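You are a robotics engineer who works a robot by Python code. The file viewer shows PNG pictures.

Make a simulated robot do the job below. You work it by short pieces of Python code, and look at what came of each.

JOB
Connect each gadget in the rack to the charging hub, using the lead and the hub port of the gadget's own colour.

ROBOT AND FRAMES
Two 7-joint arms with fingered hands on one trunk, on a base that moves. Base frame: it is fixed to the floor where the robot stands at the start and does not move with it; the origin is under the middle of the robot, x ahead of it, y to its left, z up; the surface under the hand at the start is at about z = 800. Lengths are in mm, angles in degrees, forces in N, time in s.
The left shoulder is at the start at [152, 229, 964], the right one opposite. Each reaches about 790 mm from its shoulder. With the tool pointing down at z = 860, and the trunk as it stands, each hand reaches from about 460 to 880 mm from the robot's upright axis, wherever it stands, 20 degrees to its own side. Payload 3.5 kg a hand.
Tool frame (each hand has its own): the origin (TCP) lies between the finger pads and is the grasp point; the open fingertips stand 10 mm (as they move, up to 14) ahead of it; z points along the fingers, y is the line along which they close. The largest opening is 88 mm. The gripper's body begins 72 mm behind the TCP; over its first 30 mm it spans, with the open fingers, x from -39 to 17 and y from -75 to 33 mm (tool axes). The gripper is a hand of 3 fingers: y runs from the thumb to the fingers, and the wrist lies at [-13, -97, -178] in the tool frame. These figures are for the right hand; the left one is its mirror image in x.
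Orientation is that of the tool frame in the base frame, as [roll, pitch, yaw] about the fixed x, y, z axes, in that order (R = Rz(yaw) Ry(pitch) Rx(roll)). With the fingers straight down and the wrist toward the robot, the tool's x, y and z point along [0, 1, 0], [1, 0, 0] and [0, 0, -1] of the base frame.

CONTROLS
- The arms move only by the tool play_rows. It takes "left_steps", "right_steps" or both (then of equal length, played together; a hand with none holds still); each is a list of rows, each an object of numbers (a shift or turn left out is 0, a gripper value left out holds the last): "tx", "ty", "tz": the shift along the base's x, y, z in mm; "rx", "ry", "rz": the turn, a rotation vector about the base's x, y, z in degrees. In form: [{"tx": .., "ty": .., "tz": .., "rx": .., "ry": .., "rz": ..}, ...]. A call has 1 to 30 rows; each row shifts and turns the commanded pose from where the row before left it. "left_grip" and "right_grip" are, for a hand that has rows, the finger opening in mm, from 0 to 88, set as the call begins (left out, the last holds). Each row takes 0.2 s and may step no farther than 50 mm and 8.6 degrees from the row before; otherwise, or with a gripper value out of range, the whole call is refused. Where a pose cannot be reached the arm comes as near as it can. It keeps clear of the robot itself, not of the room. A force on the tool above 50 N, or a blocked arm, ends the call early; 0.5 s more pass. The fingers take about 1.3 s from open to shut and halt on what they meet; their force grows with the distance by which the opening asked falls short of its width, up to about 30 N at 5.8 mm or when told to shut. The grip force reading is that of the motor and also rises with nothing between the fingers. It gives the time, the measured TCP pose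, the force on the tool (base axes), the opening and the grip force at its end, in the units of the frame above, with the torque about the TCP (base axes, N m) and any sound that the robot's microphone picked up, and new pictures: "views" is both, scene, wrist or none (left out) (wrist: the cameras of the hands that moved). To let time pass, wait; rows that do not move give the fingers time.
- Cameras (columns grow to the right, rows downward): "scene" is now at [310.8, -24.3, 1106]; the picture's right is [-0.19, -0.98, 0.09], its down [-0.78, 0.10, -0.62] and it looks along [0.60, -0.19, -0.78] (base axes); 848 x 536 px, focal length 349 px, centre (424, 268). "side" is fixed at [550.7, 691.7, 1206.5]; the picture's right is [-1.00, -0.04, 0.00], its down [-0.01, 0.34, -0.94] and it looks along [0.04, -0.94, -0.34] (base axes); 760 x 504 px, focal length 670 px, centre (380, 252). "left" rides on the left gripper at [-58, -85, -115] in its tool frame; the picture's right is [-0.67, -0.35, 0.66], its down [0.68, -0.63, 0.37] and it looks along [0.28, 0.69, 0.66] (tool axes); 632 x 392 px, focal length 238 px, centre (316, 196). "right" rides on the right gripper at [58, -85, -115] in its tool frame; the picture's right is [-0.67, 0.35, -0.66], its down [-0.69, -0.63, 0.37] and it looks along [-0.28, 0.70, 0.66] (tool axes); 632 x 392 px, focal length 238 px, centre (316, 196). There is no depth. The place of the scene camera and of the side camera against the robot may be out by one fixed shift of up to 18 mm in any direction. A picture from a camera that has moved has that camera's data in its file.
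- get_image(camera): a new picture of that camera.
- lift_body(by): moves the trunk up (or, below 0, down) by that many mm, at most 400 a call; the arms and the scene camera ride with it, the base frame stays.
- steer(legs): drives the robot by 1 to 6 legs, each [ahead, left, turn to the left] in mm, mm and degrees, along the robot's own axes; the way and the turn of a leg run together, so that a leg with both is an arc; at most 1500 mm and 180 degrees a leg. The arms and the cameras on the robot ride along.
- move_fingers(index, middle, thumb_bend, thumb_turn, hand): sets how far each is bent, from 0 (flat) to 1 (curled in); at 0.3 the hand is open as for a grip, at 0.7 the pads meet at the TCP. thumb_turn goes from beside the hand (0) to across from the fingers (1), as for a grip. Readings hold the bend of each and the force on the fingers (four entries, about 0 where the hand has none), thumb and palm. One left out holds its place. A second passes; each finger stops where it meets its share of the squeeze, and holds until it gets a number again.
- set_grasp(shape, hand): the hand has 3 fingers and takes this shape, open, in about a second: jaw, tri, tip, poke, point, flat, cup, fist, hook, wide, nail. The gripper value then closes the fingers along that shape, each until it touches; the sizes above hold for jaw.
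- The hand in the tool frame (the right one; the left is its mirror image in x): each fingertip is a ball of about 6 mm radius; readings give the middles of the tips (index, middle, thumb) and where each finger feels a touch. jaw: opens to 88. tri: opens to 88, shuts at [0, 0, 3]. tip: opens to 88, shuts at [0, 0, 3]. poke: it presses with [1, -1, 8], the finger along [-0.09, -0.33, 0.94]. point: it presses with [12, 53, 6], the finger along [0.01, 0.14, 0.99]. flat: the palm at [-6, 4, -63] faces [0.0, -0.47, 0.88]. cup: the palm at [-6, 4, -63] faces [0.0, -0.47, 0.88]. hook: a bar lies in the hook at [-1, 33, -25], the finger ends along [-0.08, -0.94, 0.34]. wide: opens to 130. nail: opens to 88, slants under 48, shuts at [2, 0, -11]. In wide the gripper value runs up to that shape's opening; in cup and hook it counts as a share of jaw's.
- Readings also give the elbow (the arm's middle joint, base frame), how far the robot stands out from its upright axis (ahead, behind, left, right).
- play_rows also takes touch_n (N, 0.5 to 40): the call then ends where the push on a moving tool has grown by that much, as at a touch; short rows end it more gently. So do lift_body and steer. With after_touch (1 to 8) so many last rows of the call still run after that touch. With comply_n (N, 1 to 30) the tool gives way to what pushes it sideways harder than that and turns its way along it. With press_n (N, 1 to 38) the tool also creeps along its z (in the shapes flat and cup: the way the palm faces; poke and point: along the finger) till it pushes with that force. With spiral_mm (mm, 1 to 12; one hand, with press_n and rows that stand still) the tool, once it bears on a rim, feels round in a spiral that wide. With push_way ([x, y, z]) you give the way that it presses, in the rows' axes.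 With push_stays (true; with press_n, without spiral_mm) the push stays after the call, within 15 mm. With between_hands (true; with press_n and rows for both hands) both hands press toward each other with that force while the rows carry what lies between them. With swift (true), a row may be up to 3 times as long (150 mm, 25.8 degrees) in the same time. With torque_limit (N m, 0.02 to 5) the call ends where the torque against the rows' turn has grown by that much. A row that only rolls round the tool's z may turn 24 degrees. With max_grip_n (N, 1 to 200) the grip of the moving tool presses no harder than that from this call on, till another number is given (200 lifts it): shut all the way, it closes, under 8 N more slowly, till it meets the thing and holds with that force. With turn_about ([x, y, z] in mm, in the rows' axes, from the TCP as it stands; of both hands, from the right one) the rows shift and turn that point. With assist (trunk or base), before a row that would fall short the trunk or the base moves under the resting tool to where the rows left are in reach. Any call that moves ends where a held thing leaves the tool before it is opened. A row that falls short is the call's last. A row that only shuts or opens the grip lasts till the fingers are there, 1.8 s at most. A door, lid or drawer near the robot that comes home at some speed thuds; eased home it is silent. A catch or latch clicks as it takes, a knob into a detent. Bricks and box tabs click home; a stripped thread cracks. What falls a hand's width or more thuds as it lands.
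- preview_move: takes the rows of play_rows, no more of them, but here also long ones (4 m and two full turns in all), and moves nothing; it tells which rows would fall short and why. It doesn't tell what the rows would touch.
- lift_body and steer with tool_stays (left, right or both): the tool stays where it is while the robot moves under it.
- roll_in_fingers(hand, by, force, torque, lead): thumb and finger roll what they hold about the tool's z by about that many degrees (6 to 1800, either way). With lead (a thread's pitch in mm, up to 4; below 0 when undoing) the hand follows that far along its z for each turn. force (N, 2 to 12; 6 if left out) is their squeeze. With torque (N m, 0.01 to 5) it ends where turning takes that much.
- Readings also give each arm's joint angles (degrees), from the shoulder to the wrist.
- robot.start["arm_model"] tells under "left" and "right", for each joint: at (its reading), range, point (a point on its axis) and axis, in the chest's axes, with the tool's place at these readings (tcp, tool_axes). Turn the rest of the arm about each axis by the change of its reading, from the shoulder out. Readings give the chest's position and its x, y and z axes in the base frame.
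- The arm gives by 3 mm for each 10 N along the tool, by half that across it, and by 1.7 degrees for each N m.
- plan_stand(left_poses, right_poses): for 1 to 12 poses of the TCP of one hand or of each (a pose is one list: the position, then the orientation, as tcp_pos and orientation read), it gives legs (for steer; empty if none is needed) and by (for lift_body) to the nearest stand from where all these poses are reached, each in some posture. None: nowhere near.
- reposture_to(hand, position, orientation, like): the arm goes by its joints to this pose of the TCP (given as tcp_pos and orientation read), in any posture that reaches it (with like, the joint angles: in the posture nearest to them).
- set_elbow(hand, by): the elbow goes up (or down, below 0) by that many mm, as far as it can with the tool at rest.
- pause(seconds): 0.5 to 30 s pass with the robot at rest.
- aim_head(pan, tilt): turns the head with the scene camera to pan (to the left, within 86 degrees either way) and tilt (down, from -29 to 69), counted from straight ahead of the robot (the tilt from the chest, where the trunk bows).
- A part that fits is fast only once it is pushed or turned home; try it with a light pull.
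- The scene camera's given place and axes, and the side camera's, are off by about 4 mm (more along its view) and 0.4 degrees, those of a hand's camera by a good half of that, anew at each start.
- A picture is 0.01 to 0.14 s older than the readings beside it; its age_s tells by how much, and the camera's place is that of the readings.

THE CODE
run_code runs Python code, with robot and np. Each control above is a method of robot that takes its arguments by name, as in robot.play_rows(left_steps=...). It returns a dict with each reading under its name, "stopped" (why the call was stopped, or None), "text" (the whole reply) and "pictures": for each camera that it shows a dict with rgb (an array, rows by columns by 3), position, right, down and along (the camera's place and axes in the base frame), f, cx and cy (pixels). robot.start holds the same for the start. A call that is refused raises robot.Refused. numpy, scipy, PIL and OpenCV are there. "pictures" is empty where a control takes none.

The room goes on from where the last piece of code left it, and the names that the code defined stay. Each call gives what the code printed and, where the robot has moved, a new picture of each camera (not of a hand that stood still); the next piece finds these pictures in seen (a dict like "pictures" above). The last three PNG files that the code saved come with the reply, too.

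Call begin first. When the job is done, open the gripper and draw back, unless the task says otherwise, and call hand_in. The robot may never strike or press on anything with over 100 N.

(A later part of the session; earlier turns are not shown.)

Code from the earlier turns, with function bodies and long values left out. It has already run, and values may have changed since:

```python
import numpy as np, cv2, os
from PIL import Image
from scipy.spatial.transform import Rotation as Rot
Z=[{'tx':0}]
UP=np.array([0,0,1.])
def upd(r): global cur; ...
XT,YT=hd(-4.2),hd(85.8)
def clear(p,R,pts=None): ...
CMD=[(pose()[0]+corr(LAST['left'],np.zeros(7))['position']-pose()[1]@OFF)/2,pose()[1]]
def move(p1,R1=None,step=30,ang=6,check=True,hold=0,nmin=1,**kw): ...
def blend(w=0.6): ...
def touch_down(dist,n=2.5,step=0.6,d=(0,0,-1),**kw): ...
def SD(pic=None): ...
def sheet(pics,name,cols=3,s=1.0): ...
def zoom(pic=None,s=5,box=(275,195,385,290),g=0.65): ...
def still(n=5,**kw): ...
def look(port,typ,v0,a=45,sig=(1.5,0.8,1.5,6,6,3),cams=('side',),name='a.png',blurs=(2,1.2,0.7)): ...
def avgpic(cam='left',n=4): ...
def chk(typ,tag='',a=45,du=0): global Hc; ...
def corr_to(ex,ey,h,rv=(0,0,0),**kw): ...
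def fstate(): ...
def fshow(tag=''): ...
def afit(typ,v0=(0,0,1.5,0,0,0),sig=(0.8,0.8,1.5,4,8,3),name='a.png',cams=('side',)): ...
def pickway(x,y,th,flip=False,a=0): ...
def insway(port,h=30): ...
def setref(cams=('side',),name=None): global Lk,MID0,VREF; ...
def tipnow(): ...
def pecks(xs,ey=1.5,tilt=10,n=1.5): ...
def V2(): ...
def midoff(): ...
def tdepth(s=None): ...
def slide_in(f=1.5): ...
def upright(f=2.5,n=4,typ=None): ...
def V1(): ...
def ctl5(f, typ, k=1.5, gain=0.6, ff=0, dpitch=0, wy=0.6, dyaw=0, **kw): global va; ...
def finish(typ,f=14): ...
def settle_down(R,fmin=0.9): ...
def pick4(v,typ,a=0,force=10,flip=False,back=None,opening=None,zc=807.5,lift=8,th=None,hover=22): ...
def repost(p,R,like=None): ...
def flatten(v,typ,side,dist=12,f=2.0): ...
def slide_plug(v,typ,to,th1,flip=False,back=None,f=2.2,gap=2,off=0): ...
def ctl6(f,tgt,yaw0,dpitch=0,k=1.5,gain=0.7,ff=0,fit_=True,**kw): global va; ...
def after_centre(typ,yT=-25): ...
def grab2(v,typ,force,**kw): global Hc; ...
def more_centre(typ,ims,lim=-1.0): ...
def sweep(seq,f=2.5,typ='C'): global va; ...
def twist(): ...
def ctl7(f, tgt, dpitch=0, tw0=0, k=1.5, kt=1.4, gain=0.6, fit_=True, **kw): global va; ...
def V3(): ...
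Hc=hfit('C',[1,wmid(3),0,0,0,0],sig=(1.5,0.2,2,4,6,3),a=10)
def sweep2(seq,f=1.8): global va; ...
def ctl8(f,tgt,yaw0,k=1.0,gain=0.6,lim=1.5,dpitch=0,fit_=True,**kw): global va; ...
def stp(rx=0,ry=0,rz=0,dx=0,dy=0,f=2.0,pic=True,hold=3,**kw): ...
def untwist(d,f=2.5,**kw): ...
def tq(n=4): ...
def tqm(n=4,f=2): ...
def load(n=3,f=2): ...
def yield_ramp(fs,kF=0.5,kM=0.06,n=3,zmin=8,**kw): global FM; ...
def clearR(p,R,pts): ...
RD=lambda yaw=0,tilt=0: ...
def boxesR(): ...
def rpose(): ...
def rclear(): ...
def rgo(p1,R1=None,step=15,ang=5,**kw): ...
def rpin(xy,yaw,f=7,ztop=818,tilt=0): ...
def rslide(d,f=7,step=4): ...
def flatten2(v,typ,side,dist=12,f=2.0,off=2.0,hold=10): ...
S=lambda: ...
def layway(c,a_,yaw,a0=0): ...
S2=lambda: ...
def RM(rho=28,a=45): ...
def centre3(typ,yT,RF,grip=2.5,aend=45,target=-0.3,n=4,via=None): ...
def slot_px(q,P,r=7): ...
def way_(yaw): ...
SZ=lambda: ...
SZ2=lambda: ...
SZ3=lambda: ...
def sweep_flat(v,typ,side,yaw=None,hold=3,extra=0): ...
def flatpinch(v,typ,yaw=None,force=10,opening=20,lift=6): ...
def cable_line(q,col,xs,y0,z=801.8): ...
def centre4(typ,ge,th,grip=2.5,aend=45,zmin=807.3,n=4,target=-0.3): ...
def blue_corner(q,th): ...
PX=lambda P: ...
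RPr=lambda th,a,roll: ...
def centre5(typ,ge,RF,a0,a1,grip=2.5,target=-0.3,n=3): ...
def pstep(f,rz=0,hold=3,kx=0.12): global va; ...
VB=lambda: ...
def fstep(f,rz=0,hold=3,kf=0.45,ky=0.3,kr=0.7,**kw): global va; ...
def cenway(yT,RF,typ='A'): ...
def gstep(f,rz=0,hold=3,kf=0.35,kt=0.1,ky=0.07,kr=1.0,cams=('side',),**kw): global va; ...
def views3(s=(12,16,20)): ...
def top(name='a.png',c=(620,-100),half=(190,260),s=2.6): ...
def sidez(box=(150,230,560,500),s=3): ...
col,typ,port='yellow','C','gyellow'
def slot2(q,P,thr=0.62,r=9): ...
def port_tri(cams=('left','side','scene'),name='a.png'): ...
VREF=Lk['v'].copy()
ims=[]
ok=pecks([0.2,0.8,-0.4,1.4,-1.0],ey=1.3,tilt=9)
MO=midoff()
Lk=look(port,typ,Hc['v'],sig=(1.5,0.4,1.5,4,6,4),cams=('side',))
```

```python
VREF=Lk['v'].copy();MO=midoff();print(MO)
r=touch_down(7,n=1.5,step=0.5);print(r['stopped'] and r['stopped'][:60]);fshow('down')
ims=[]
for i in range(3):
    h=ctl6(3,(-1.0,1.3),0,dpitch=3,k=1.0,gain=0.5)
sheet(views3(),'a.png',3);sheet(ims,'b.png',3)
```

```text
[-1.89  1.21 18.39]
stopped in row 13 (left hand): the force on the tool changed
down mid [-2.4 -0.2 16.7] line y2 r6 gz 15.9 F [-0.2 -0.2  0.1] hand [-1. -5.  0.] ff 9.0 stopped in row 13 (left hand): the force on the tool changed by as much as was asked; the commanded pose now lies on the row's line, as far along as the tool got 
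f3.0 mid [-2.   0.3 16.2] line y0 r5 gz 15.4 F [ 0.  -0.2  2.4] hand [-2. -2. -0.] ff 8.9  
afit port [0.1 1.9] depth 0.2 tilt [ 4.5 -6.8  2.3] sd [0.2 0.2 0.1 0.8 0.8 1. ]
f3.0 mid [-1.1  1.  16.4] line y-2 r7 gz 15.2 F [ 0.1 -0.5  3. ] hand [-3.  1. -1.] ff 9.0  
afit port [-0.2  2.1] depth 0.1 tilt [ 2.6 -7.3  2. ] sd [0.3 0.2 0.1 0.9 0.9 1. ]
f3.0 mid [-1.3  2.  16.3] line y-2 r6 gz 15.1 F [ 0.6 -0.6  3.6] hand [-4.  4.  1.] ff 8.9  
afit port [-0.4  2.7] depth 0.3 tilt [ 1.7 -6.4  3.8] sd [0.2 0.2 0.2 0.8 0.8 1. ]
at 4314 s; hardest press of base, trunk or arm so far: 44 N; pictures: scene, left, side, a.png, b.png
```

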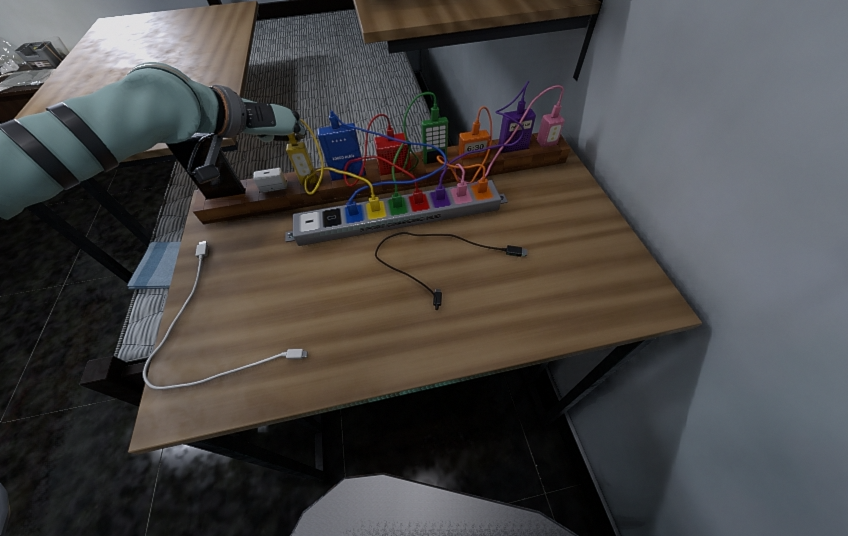

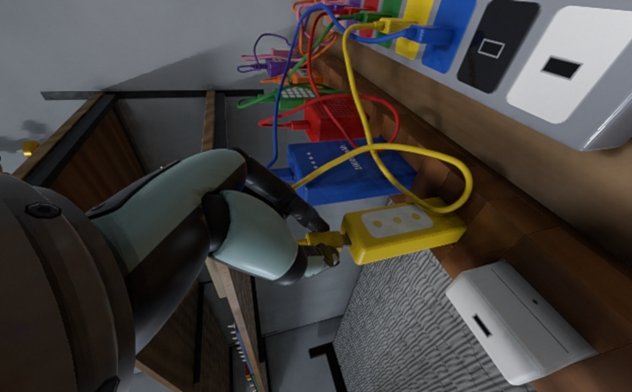

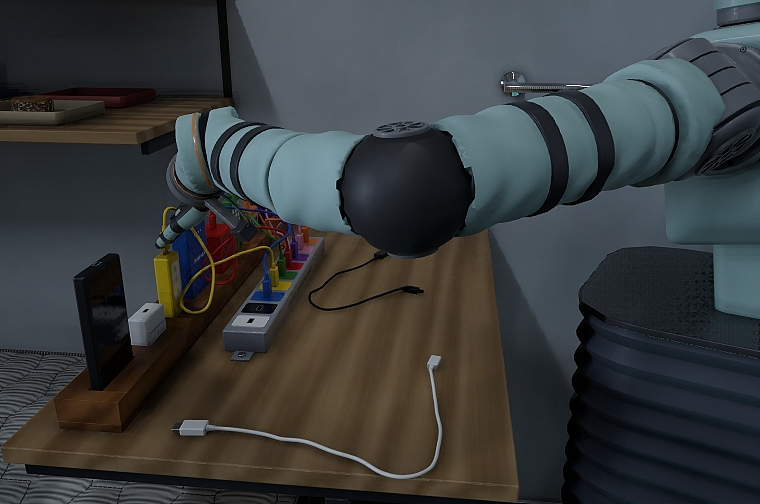

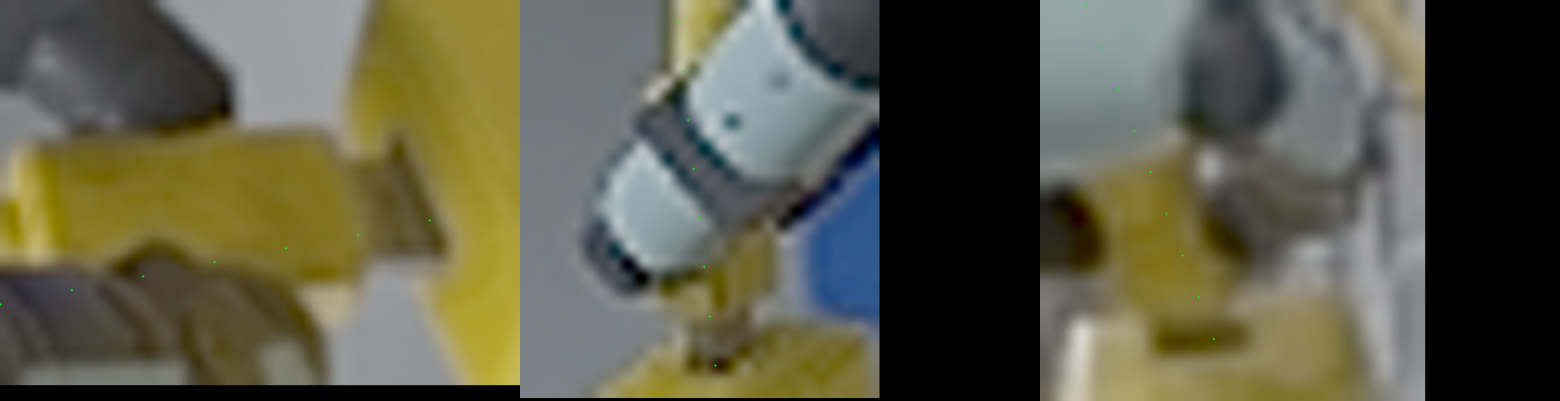

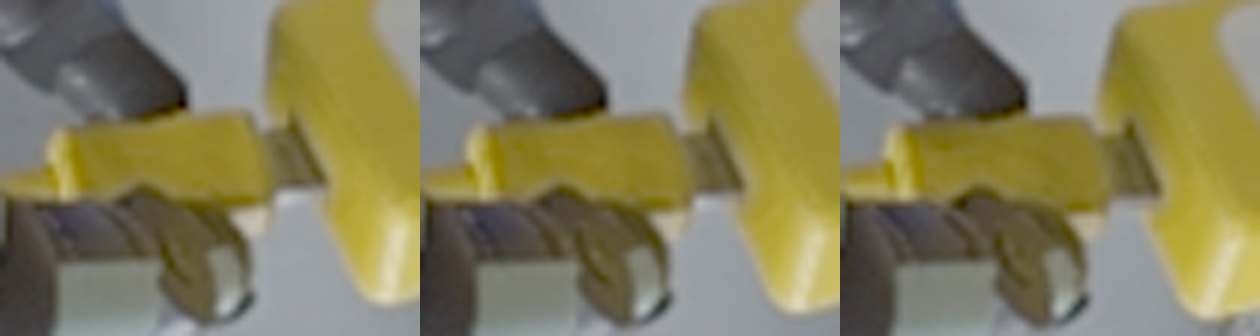

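```python
va=afit(typ,v0=(0,2,1.3,2,-3,0),sig=(1,1,1.5,4,8,3),cams=('side',),name='a.png');fshow()
print(Hc['v'],cur['left_fingertips'])
Image.fromarray(zoom(SD(avgpic('side',4)),10,(140,200,200,325),0.6)).save('b.png')
```

```text
afit port [-0.6  2.9] depth 0.3 tilt [ 2.2 -6.   2.9] sd [0.2 0.2 0.2 0.8 0.8 1. ]
 mid [-1.3  2.  16.3] line y-2 r6 gz 15.1 F [ 0.6 -0.6  3.6] hand [-4.  4.  1.] ff 8.9  
[ 0.78  1.78 -3.3   1.36  0.42 -4.92] [[0.1, 10.1, 3.9], [6.8, -1.7, -48.5], [3.1, -10.3, 1.9]]
at 4314 s; hardest press of base, trunk or arm so far: 44 N; pictures: a.png, b.png
```

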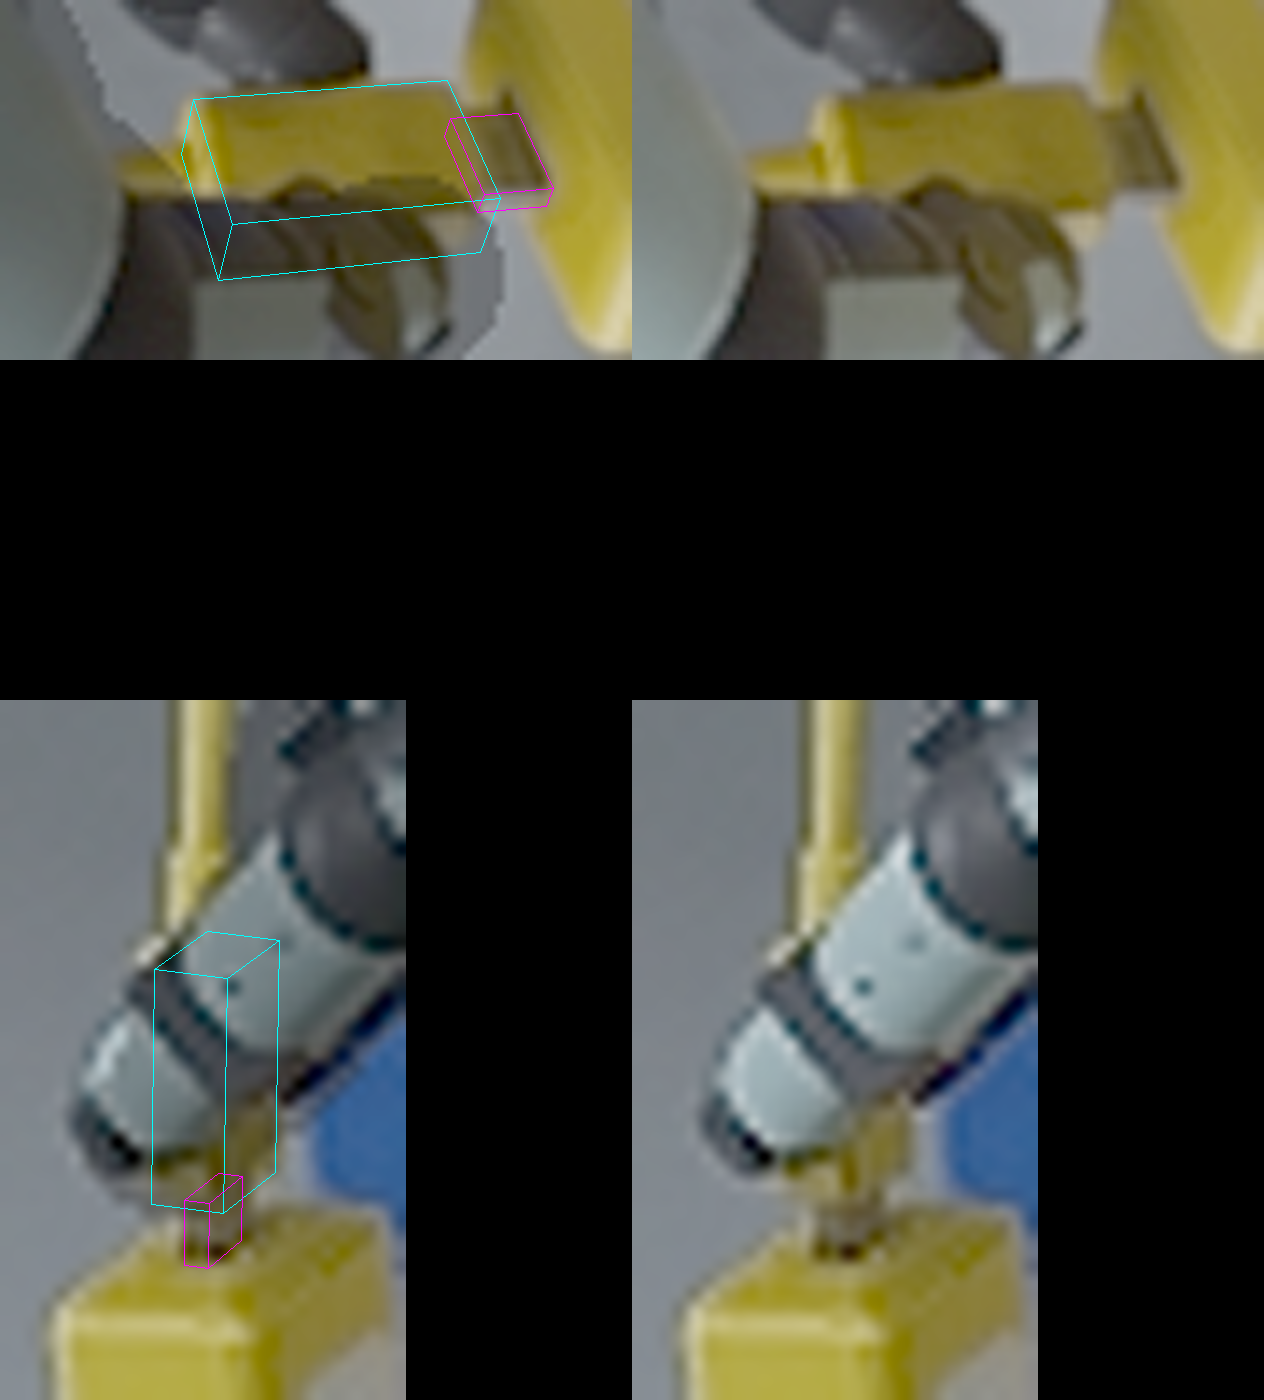

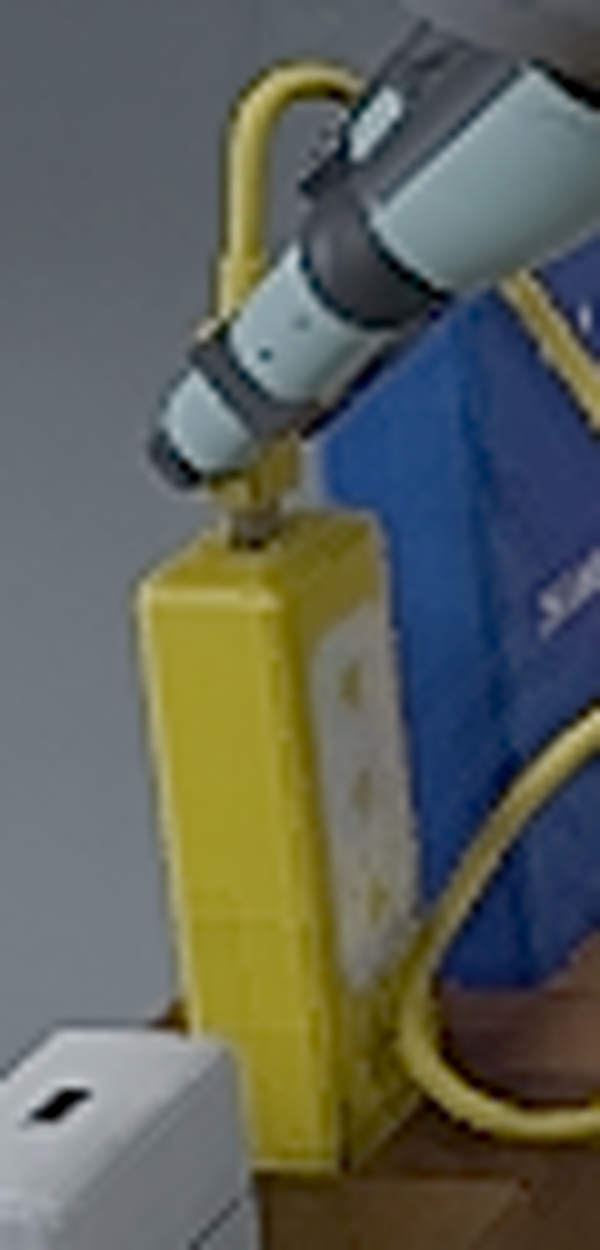

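```python
still(4,left_grip=0,max_grip_n=7.5);ims=[]
for i in range(3):
    h=ctl6(3.5,(-0.7,2.2),0,dpitch=4,k=1.0,gain=0.5,fit_=False)
va=afit(typ,v0=(0,2,1.3,2,-1,0),sig=(1,1,1.5,4,8,3),name=None)
sheet(views3(),'a.png',3);sheet(ims,'b.png',3);print(clear(*CMD),cur['left_joint angles'])
```

```text
f3.5 mid [-0.6  0.4 15.9] line y-2 r7 gz 15.5 F [ 0.8 -0.5  3.6] hand [-5.  8.  4.] ff 7.8  
f3.5 mid [-1.1  2.  16.1] line y-1 r6 gz 15.8 F [ 0.3 -1.   3.5] hand [-6. 12.  5.] ff 7.8  
f3.5 mid [ 0.   2.4 15.9] line y-1 r4 gz 15.7 F [ 0.4 -0.5  3.4] hand [-7. 16.  6.] ff 7.9  
afit port [-2.   3.7] depth -0.2 tilt [1.5 1.6 3.9] sd [0.3 0.2 0.2 0.9 1.1 1.1]
(12.5, 'blue', 'h12') [56.0, 75.4, -42.5, 85.5, 106.4, -46.9, -38.9]
at 4319 s; hardest press of base, trunk or arm so far: 44 N; pictures: scene, left, side, a.png, b.png
```

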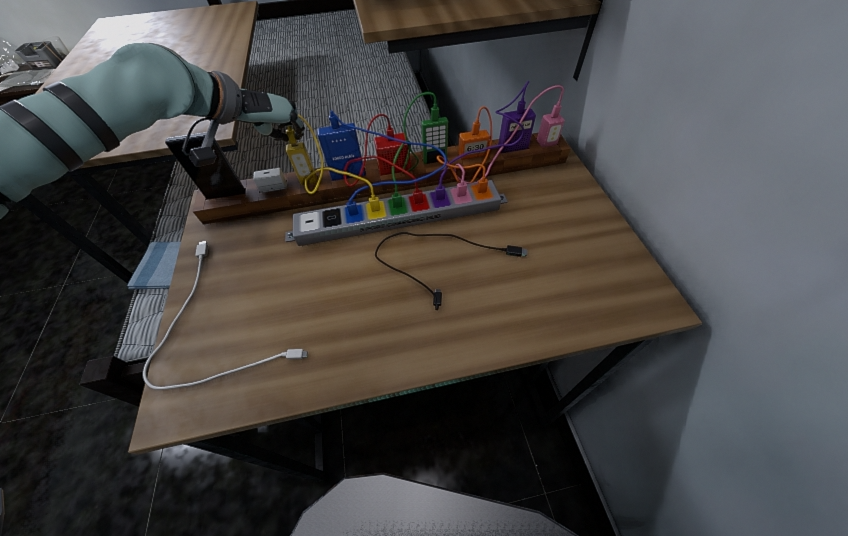

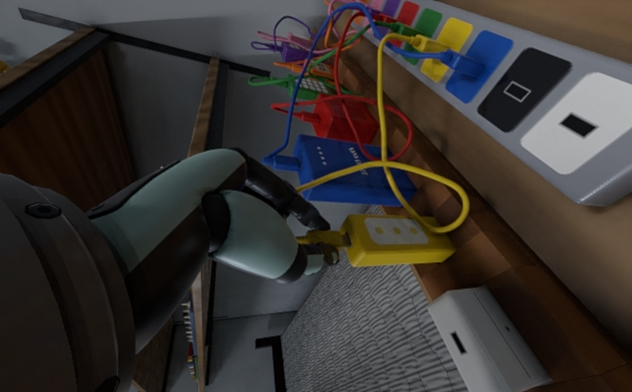

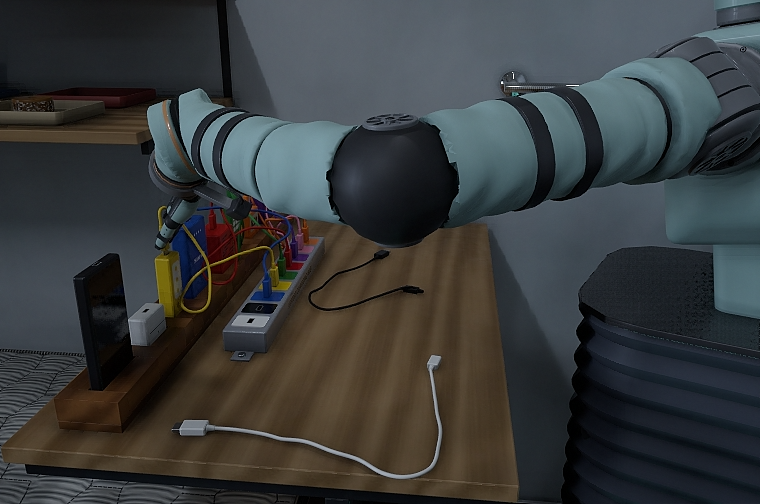

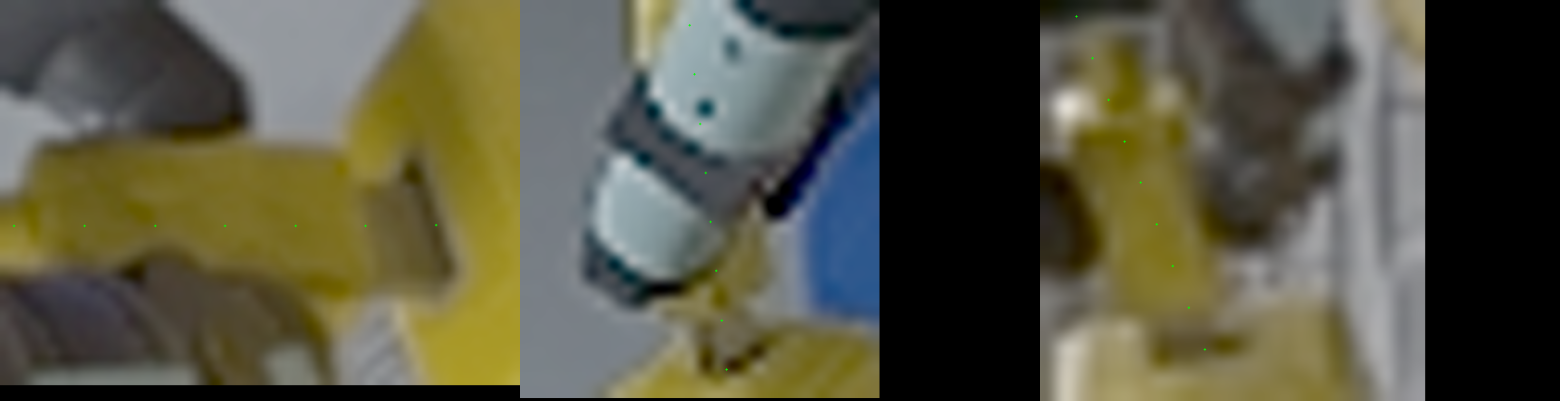

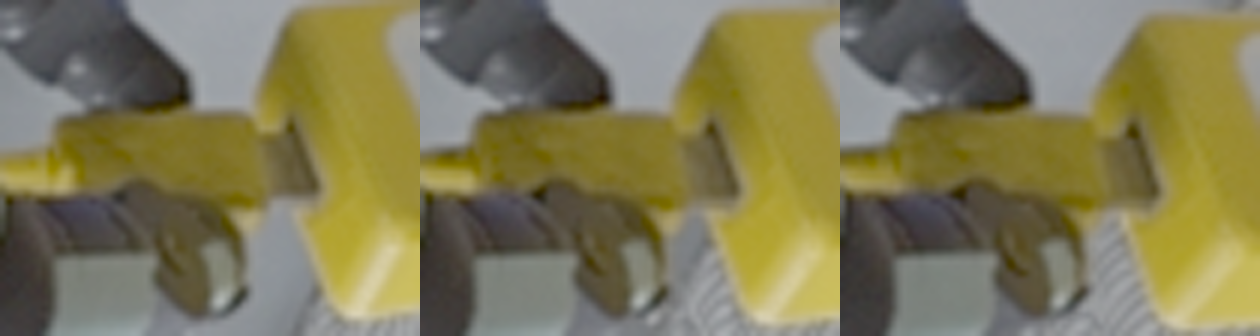

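```python
ims=[];vs=[]
for i in range(3):
    h=ctl6(2.5,(-2.3,4.2),0,dpitch=0,k=0.0,gain=0.6,fit_=False)
    va=afit(typ,v0=(-1,2.5,1.3,2,1,0),sig=(1,1,1.5,4,8,3),name=None);vs+=views3()
sheet(vs,'a.png',3);print(cur['left_fingertips'])
```

```text
f2.5 mid [-1.9  2.4 16.5] line y2 r6 gz 16.1 F [ 0.6 -0.3  2.9] hand [-7. 16.  7.] ff 7.9  
afit port [-3.2  3.9] depth -0.3 tilt [0.7 2.1 3.2] sd [0.3 0.2 0.2 0.8 1.  1.2]
f2.5 mid [-2.6  4.  17. ] line y1 r6 gz 16.6 F [ 0.6 -1.   3. ] hand [-7. 16.  5.] ff 8.1  
afit port [-1.5  3.3] depth 0.7 tilt [2.6 4.9 2.1] sd [0.3 0.3 0.2 1.1 1.2 1.6]
f2.5 mid [-2.4  4.1 17. ] line y0 r5 gz 16.7 F [ 0.7 -0.6  2.7] hand [-7. 16.  5.] ff 8.1  
afit port [-1.4  3.2] depth 1.0 tilt [4.7 7.4 6.7] sd [0.4 0.3 0.2 1.1 1.2 0.8]
[[-1.1, 11.1, 4.5], [6.8, -1.7, -48.5], [2.5, -8.6, 1.7]]
at 4323 s; hardest press of base, trunk or arm so far: 44 N; pictures: scene, side, a.png
```

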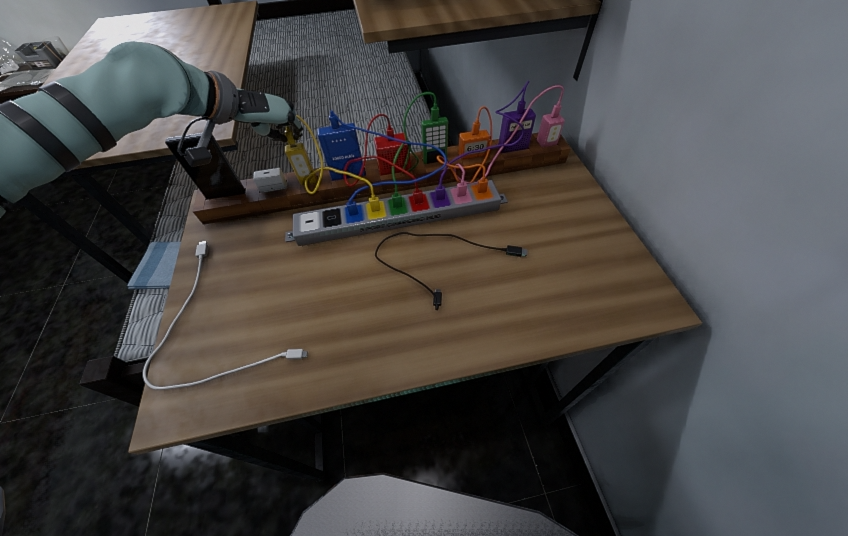

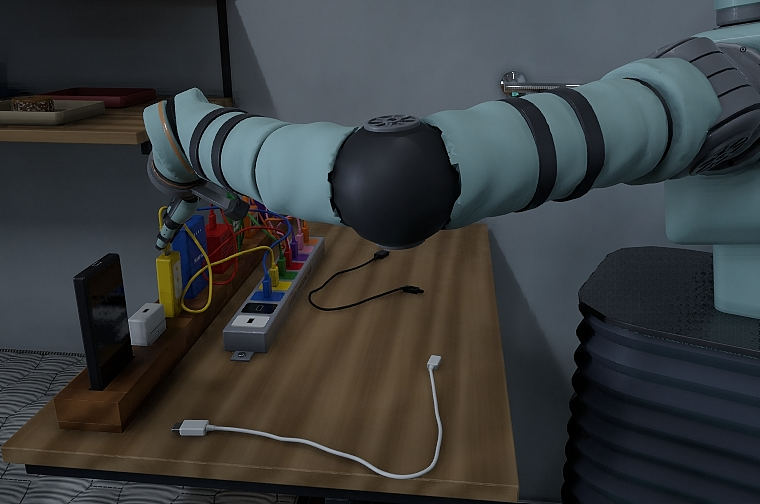

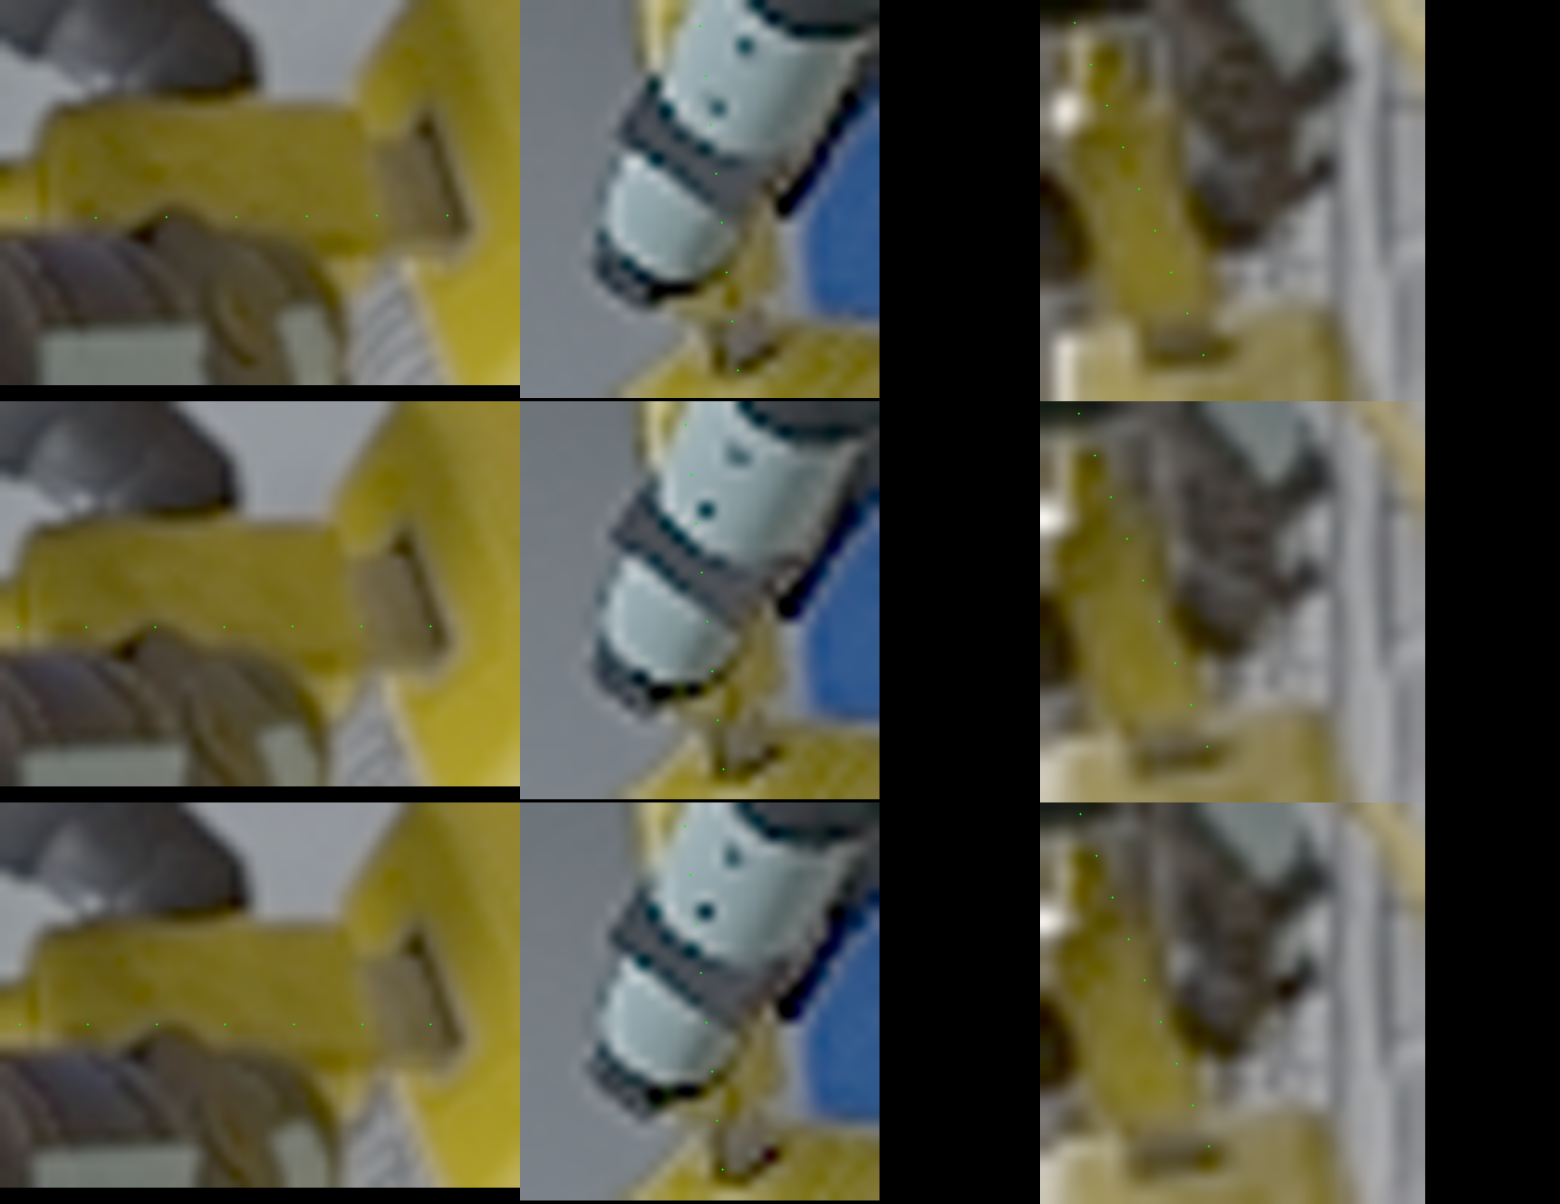

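```python
ims=[];vs=[]
for i in range(3):
    h=ctl6(2.5,(-1.5,0.8),0,dpitch=-2.7,k=0.0,gain=0.6,fit_=False)
    va=afit(typ,v0=(-1,1.5,1.3,1,1,0),sig=(1,1,1.5,4,8,3),name=None);vs+=views3()
sheet(vs,'a.png',3);print(cur['left_fingertips'])
```

```text
f2.5 mid [-2.   3.  16.6] line y0 r6 gz 16.1 F [ 0.1 -0.3  1.9] hand [-7. 14.  4.] ff 7.8  
afit port [-2.1  3.3] depth 0.0 tilt [0.7 2.8 1.4] sd [0.4 0.3 0.2 1.  1.1 1.3]
f2.5 mid [-1.8  1.7 16.5] line y0 r6 gz 16.1 F [ 0.1 -0.3  2.3] hand [-7. 11.  4.] ff 7.9  
afit port [-2.7  2.5] depth -0.2 tilt [1.2 3.3 0.7] sd [0.3 0.3 0.2 1.1 1.3 1.1]
f2.5 mid [-1.6  0.8 16.6] line y0 r5 gz 16.1 F [0.1 0.1 1.9] hand [-7.  8.  3.] ff 7.7  
afit port [-2.1  1.7] depth 0.0 tilt [1.7 2.8 0.5] sd [0.3 0.2 0.1 0.9 1.1 1.1]
[[-1.1, 11.1, 4.5], [6.8, -1.7, -48.5], [2.5, -8.6, 1.7]]
at 4328 s; hardest press of base, trunk or arm so far: 44 N; pictures: scene, left, side, a.png
```

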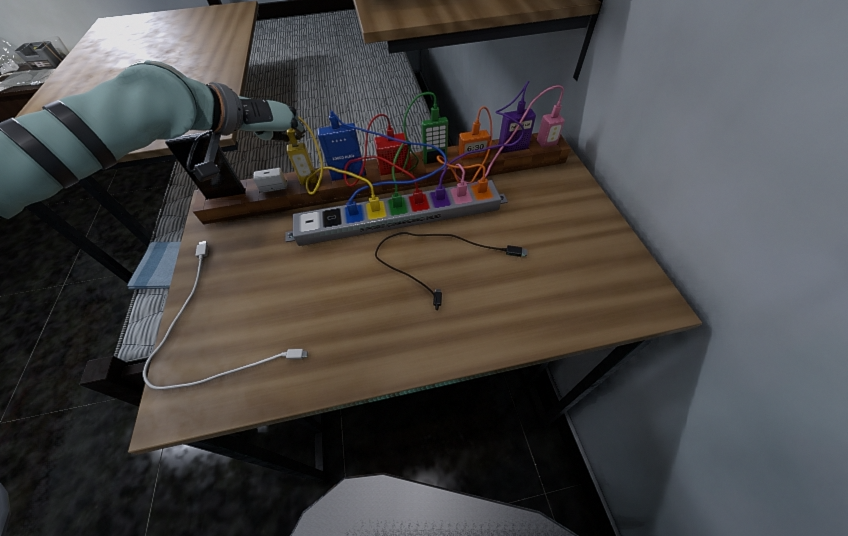

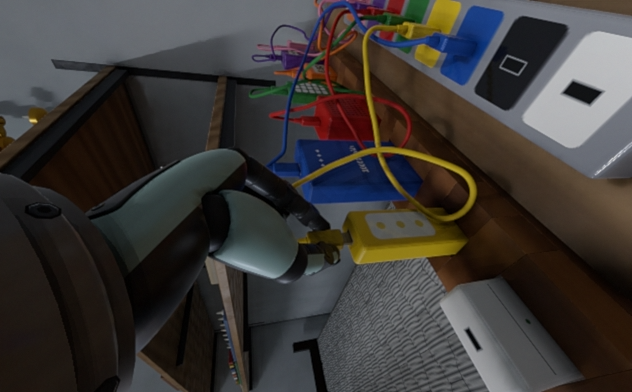

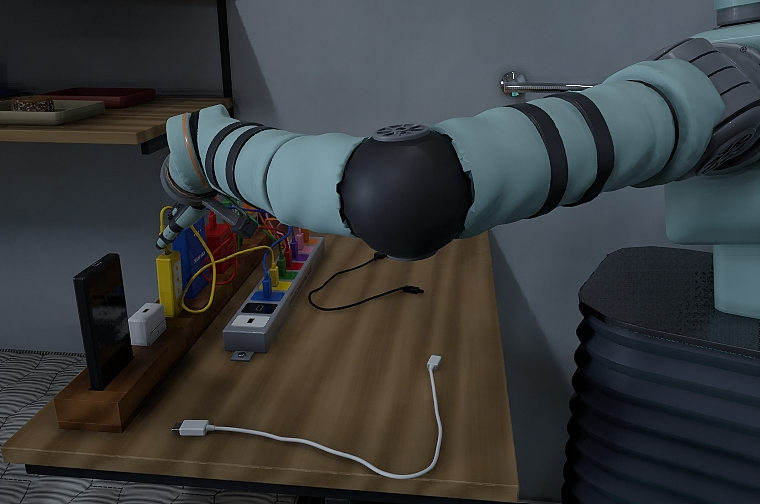

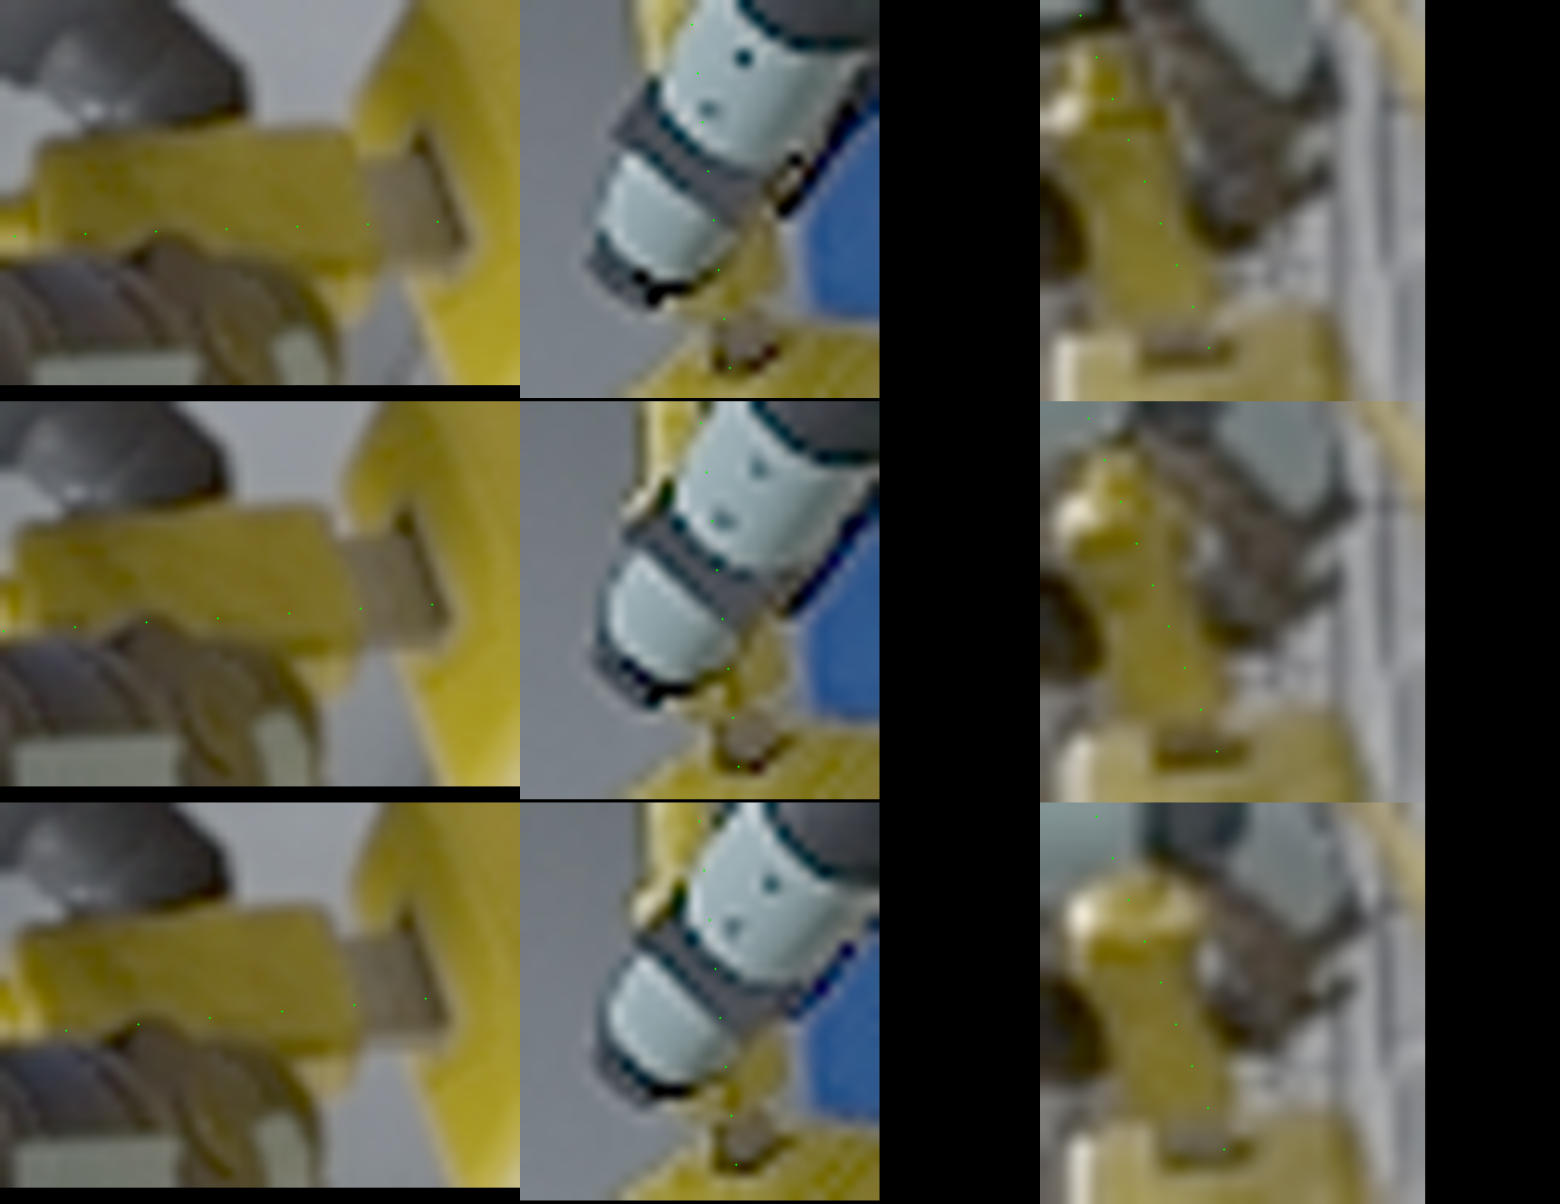

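```python
ims=[];vs=[]
for i in range(3):
    h=ctl6(2.5,(-3.9,1.2),0,dpitch=0,k=0.0,gain=0.6,fit_=False)
    va=afit(typ,v0=(-2,1.5,1.0,1,1,0),sig=(1,1,1.5,4,8,3),name=None);vs+=views3()
sheet(vs,'a.png',3);print(cur['left_fingertips'])
```

```text
f2.5 mid [-2.6  1.2 16.7] line y0 r5 gz 16.2 F [ 0.2 -0.6  2.4] hand [-7.  8.  3.] ff 7.8  
afit port [-3.4  2.3] depth -0.2 tilt [2.3 3.1 1. ] sd [0.3 0.2 0.1 0.9 1.  1.1]
f2.5 mid [-3.4  1.  16.7] line y-0 r5 gz 16.2 F [0.4 0.  1.9] hand [-7.  8.  3.] ff 7.5  
afit port [-3.5  2.2] depth -0.3 tilt [1.7 0.8 0.8] sd [0.3 0.2 0.2 1.  1.1 1.1]
f2.5 mid [-3.4  1.  16.6] line y-0 r5 gz 16.1 F [ 0.3 -0.6  2. ] hand [-7.  8.  3.] ff 7.7  
afit port [-3.4  2.1] depth -0.3 tilt [1.5 0.6 0.8] sd [0.3 0.2 0.2 0.9 1.1 1.1]
[[-1.1, 11.1, 4.5], [6.8, -1.7, -48.5], [2.5, -8.6, 1.7]]
at 4332 s; hardest press of base, trunk or arm so far: 44 N; pictures: scene, side, a.png
```

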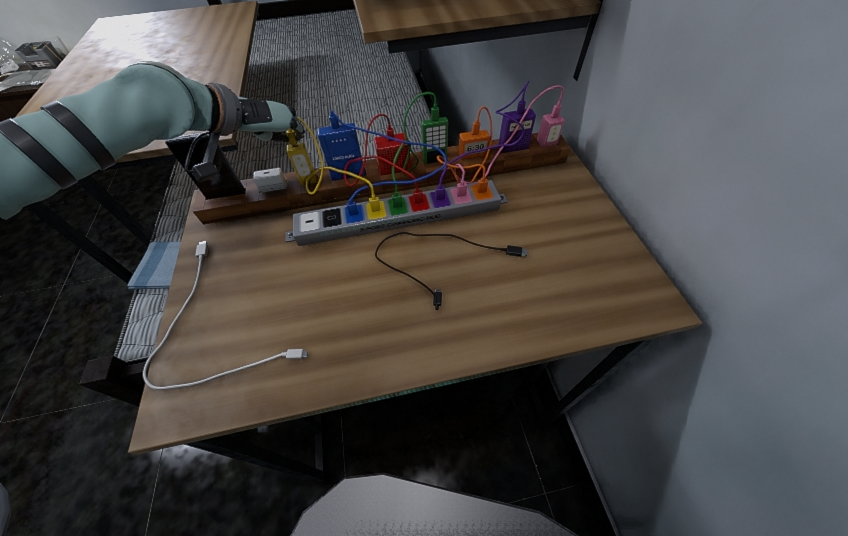

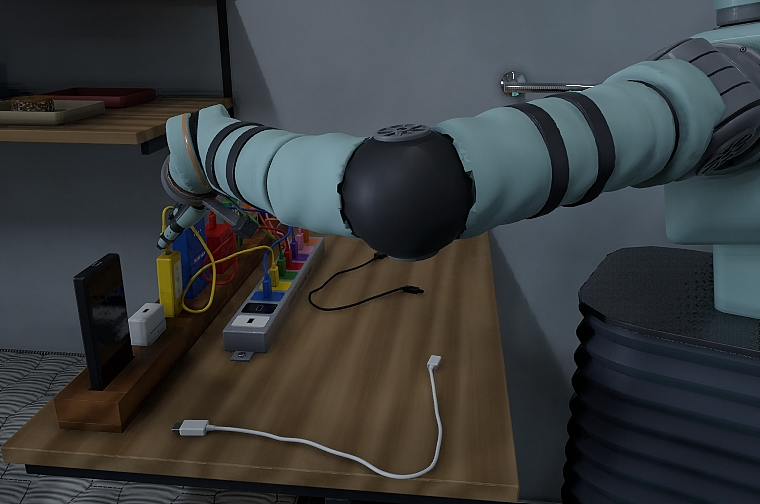

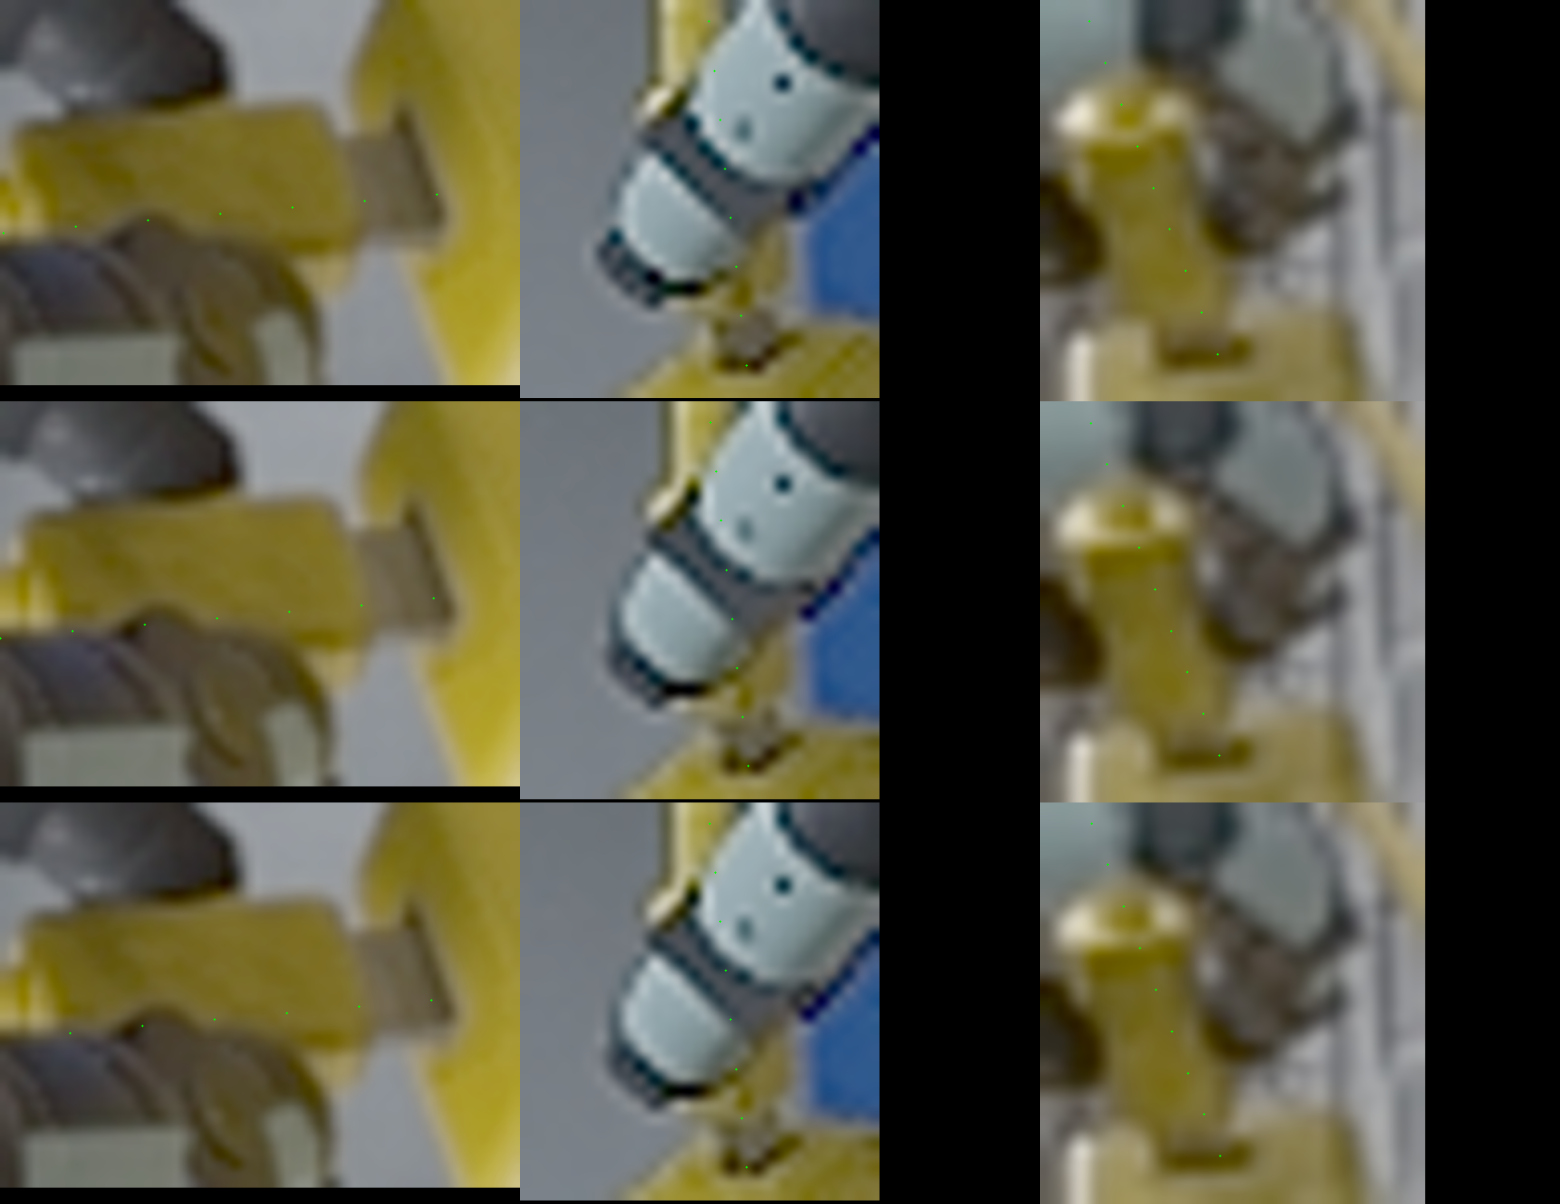

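```python
still(3,left_grip=0,max_grip_n=9.5)
r=upd(robot.play_rows(left_steps=Z*3,press_n=1,push_way=[0,0,-1],views='wrist'));blend(1.0);fshow('1N')
vs=[]
move(CMD[0]+[0,0,1.2],step=0.6,hold=3,views='wrist');fshow('free');vs+=views3()
s=fstate();t=np.array(cur['left_fingertips']);m=(t[0]+t[2])/2;tipw=CMD[0]+CMD[1]@m-UP*18
dR=Rot.from_rotvec(np.radians(XT*4-YT*3)).as_matrix()
move(tipw-YT*1.5+dR@(CMD[0]-tipw),dR@CMD[1],step=1,ang=1.5,hold=3,views='wrist');fshow('shift');vs+=views3()
sheet(vs,'a.png',3)
```

```text
1N mid [-3.4  1.4 17.4] line y-1 r3 gz 16.0 F [ 0.3 -0.1  1.7] hand [-7.  8.  3.] ff 9.5  
free mid [-4.   0.8 17.3] line y1 r-0 gz 16.4 F [-0.1 -0.   0.1] hand [-7.  8.  3.] ff 9.5  
shift mid [-4.2 -2.5 18.9] line y1 r4 gz 18.0 F [ 0.4  0.2 -0.5] hand [-3.  5.  3.] ff 9.5
at 4337 s; hardest press of base, trunk or arm so far: 44 N; pictures: scene, left, side, a.png
```

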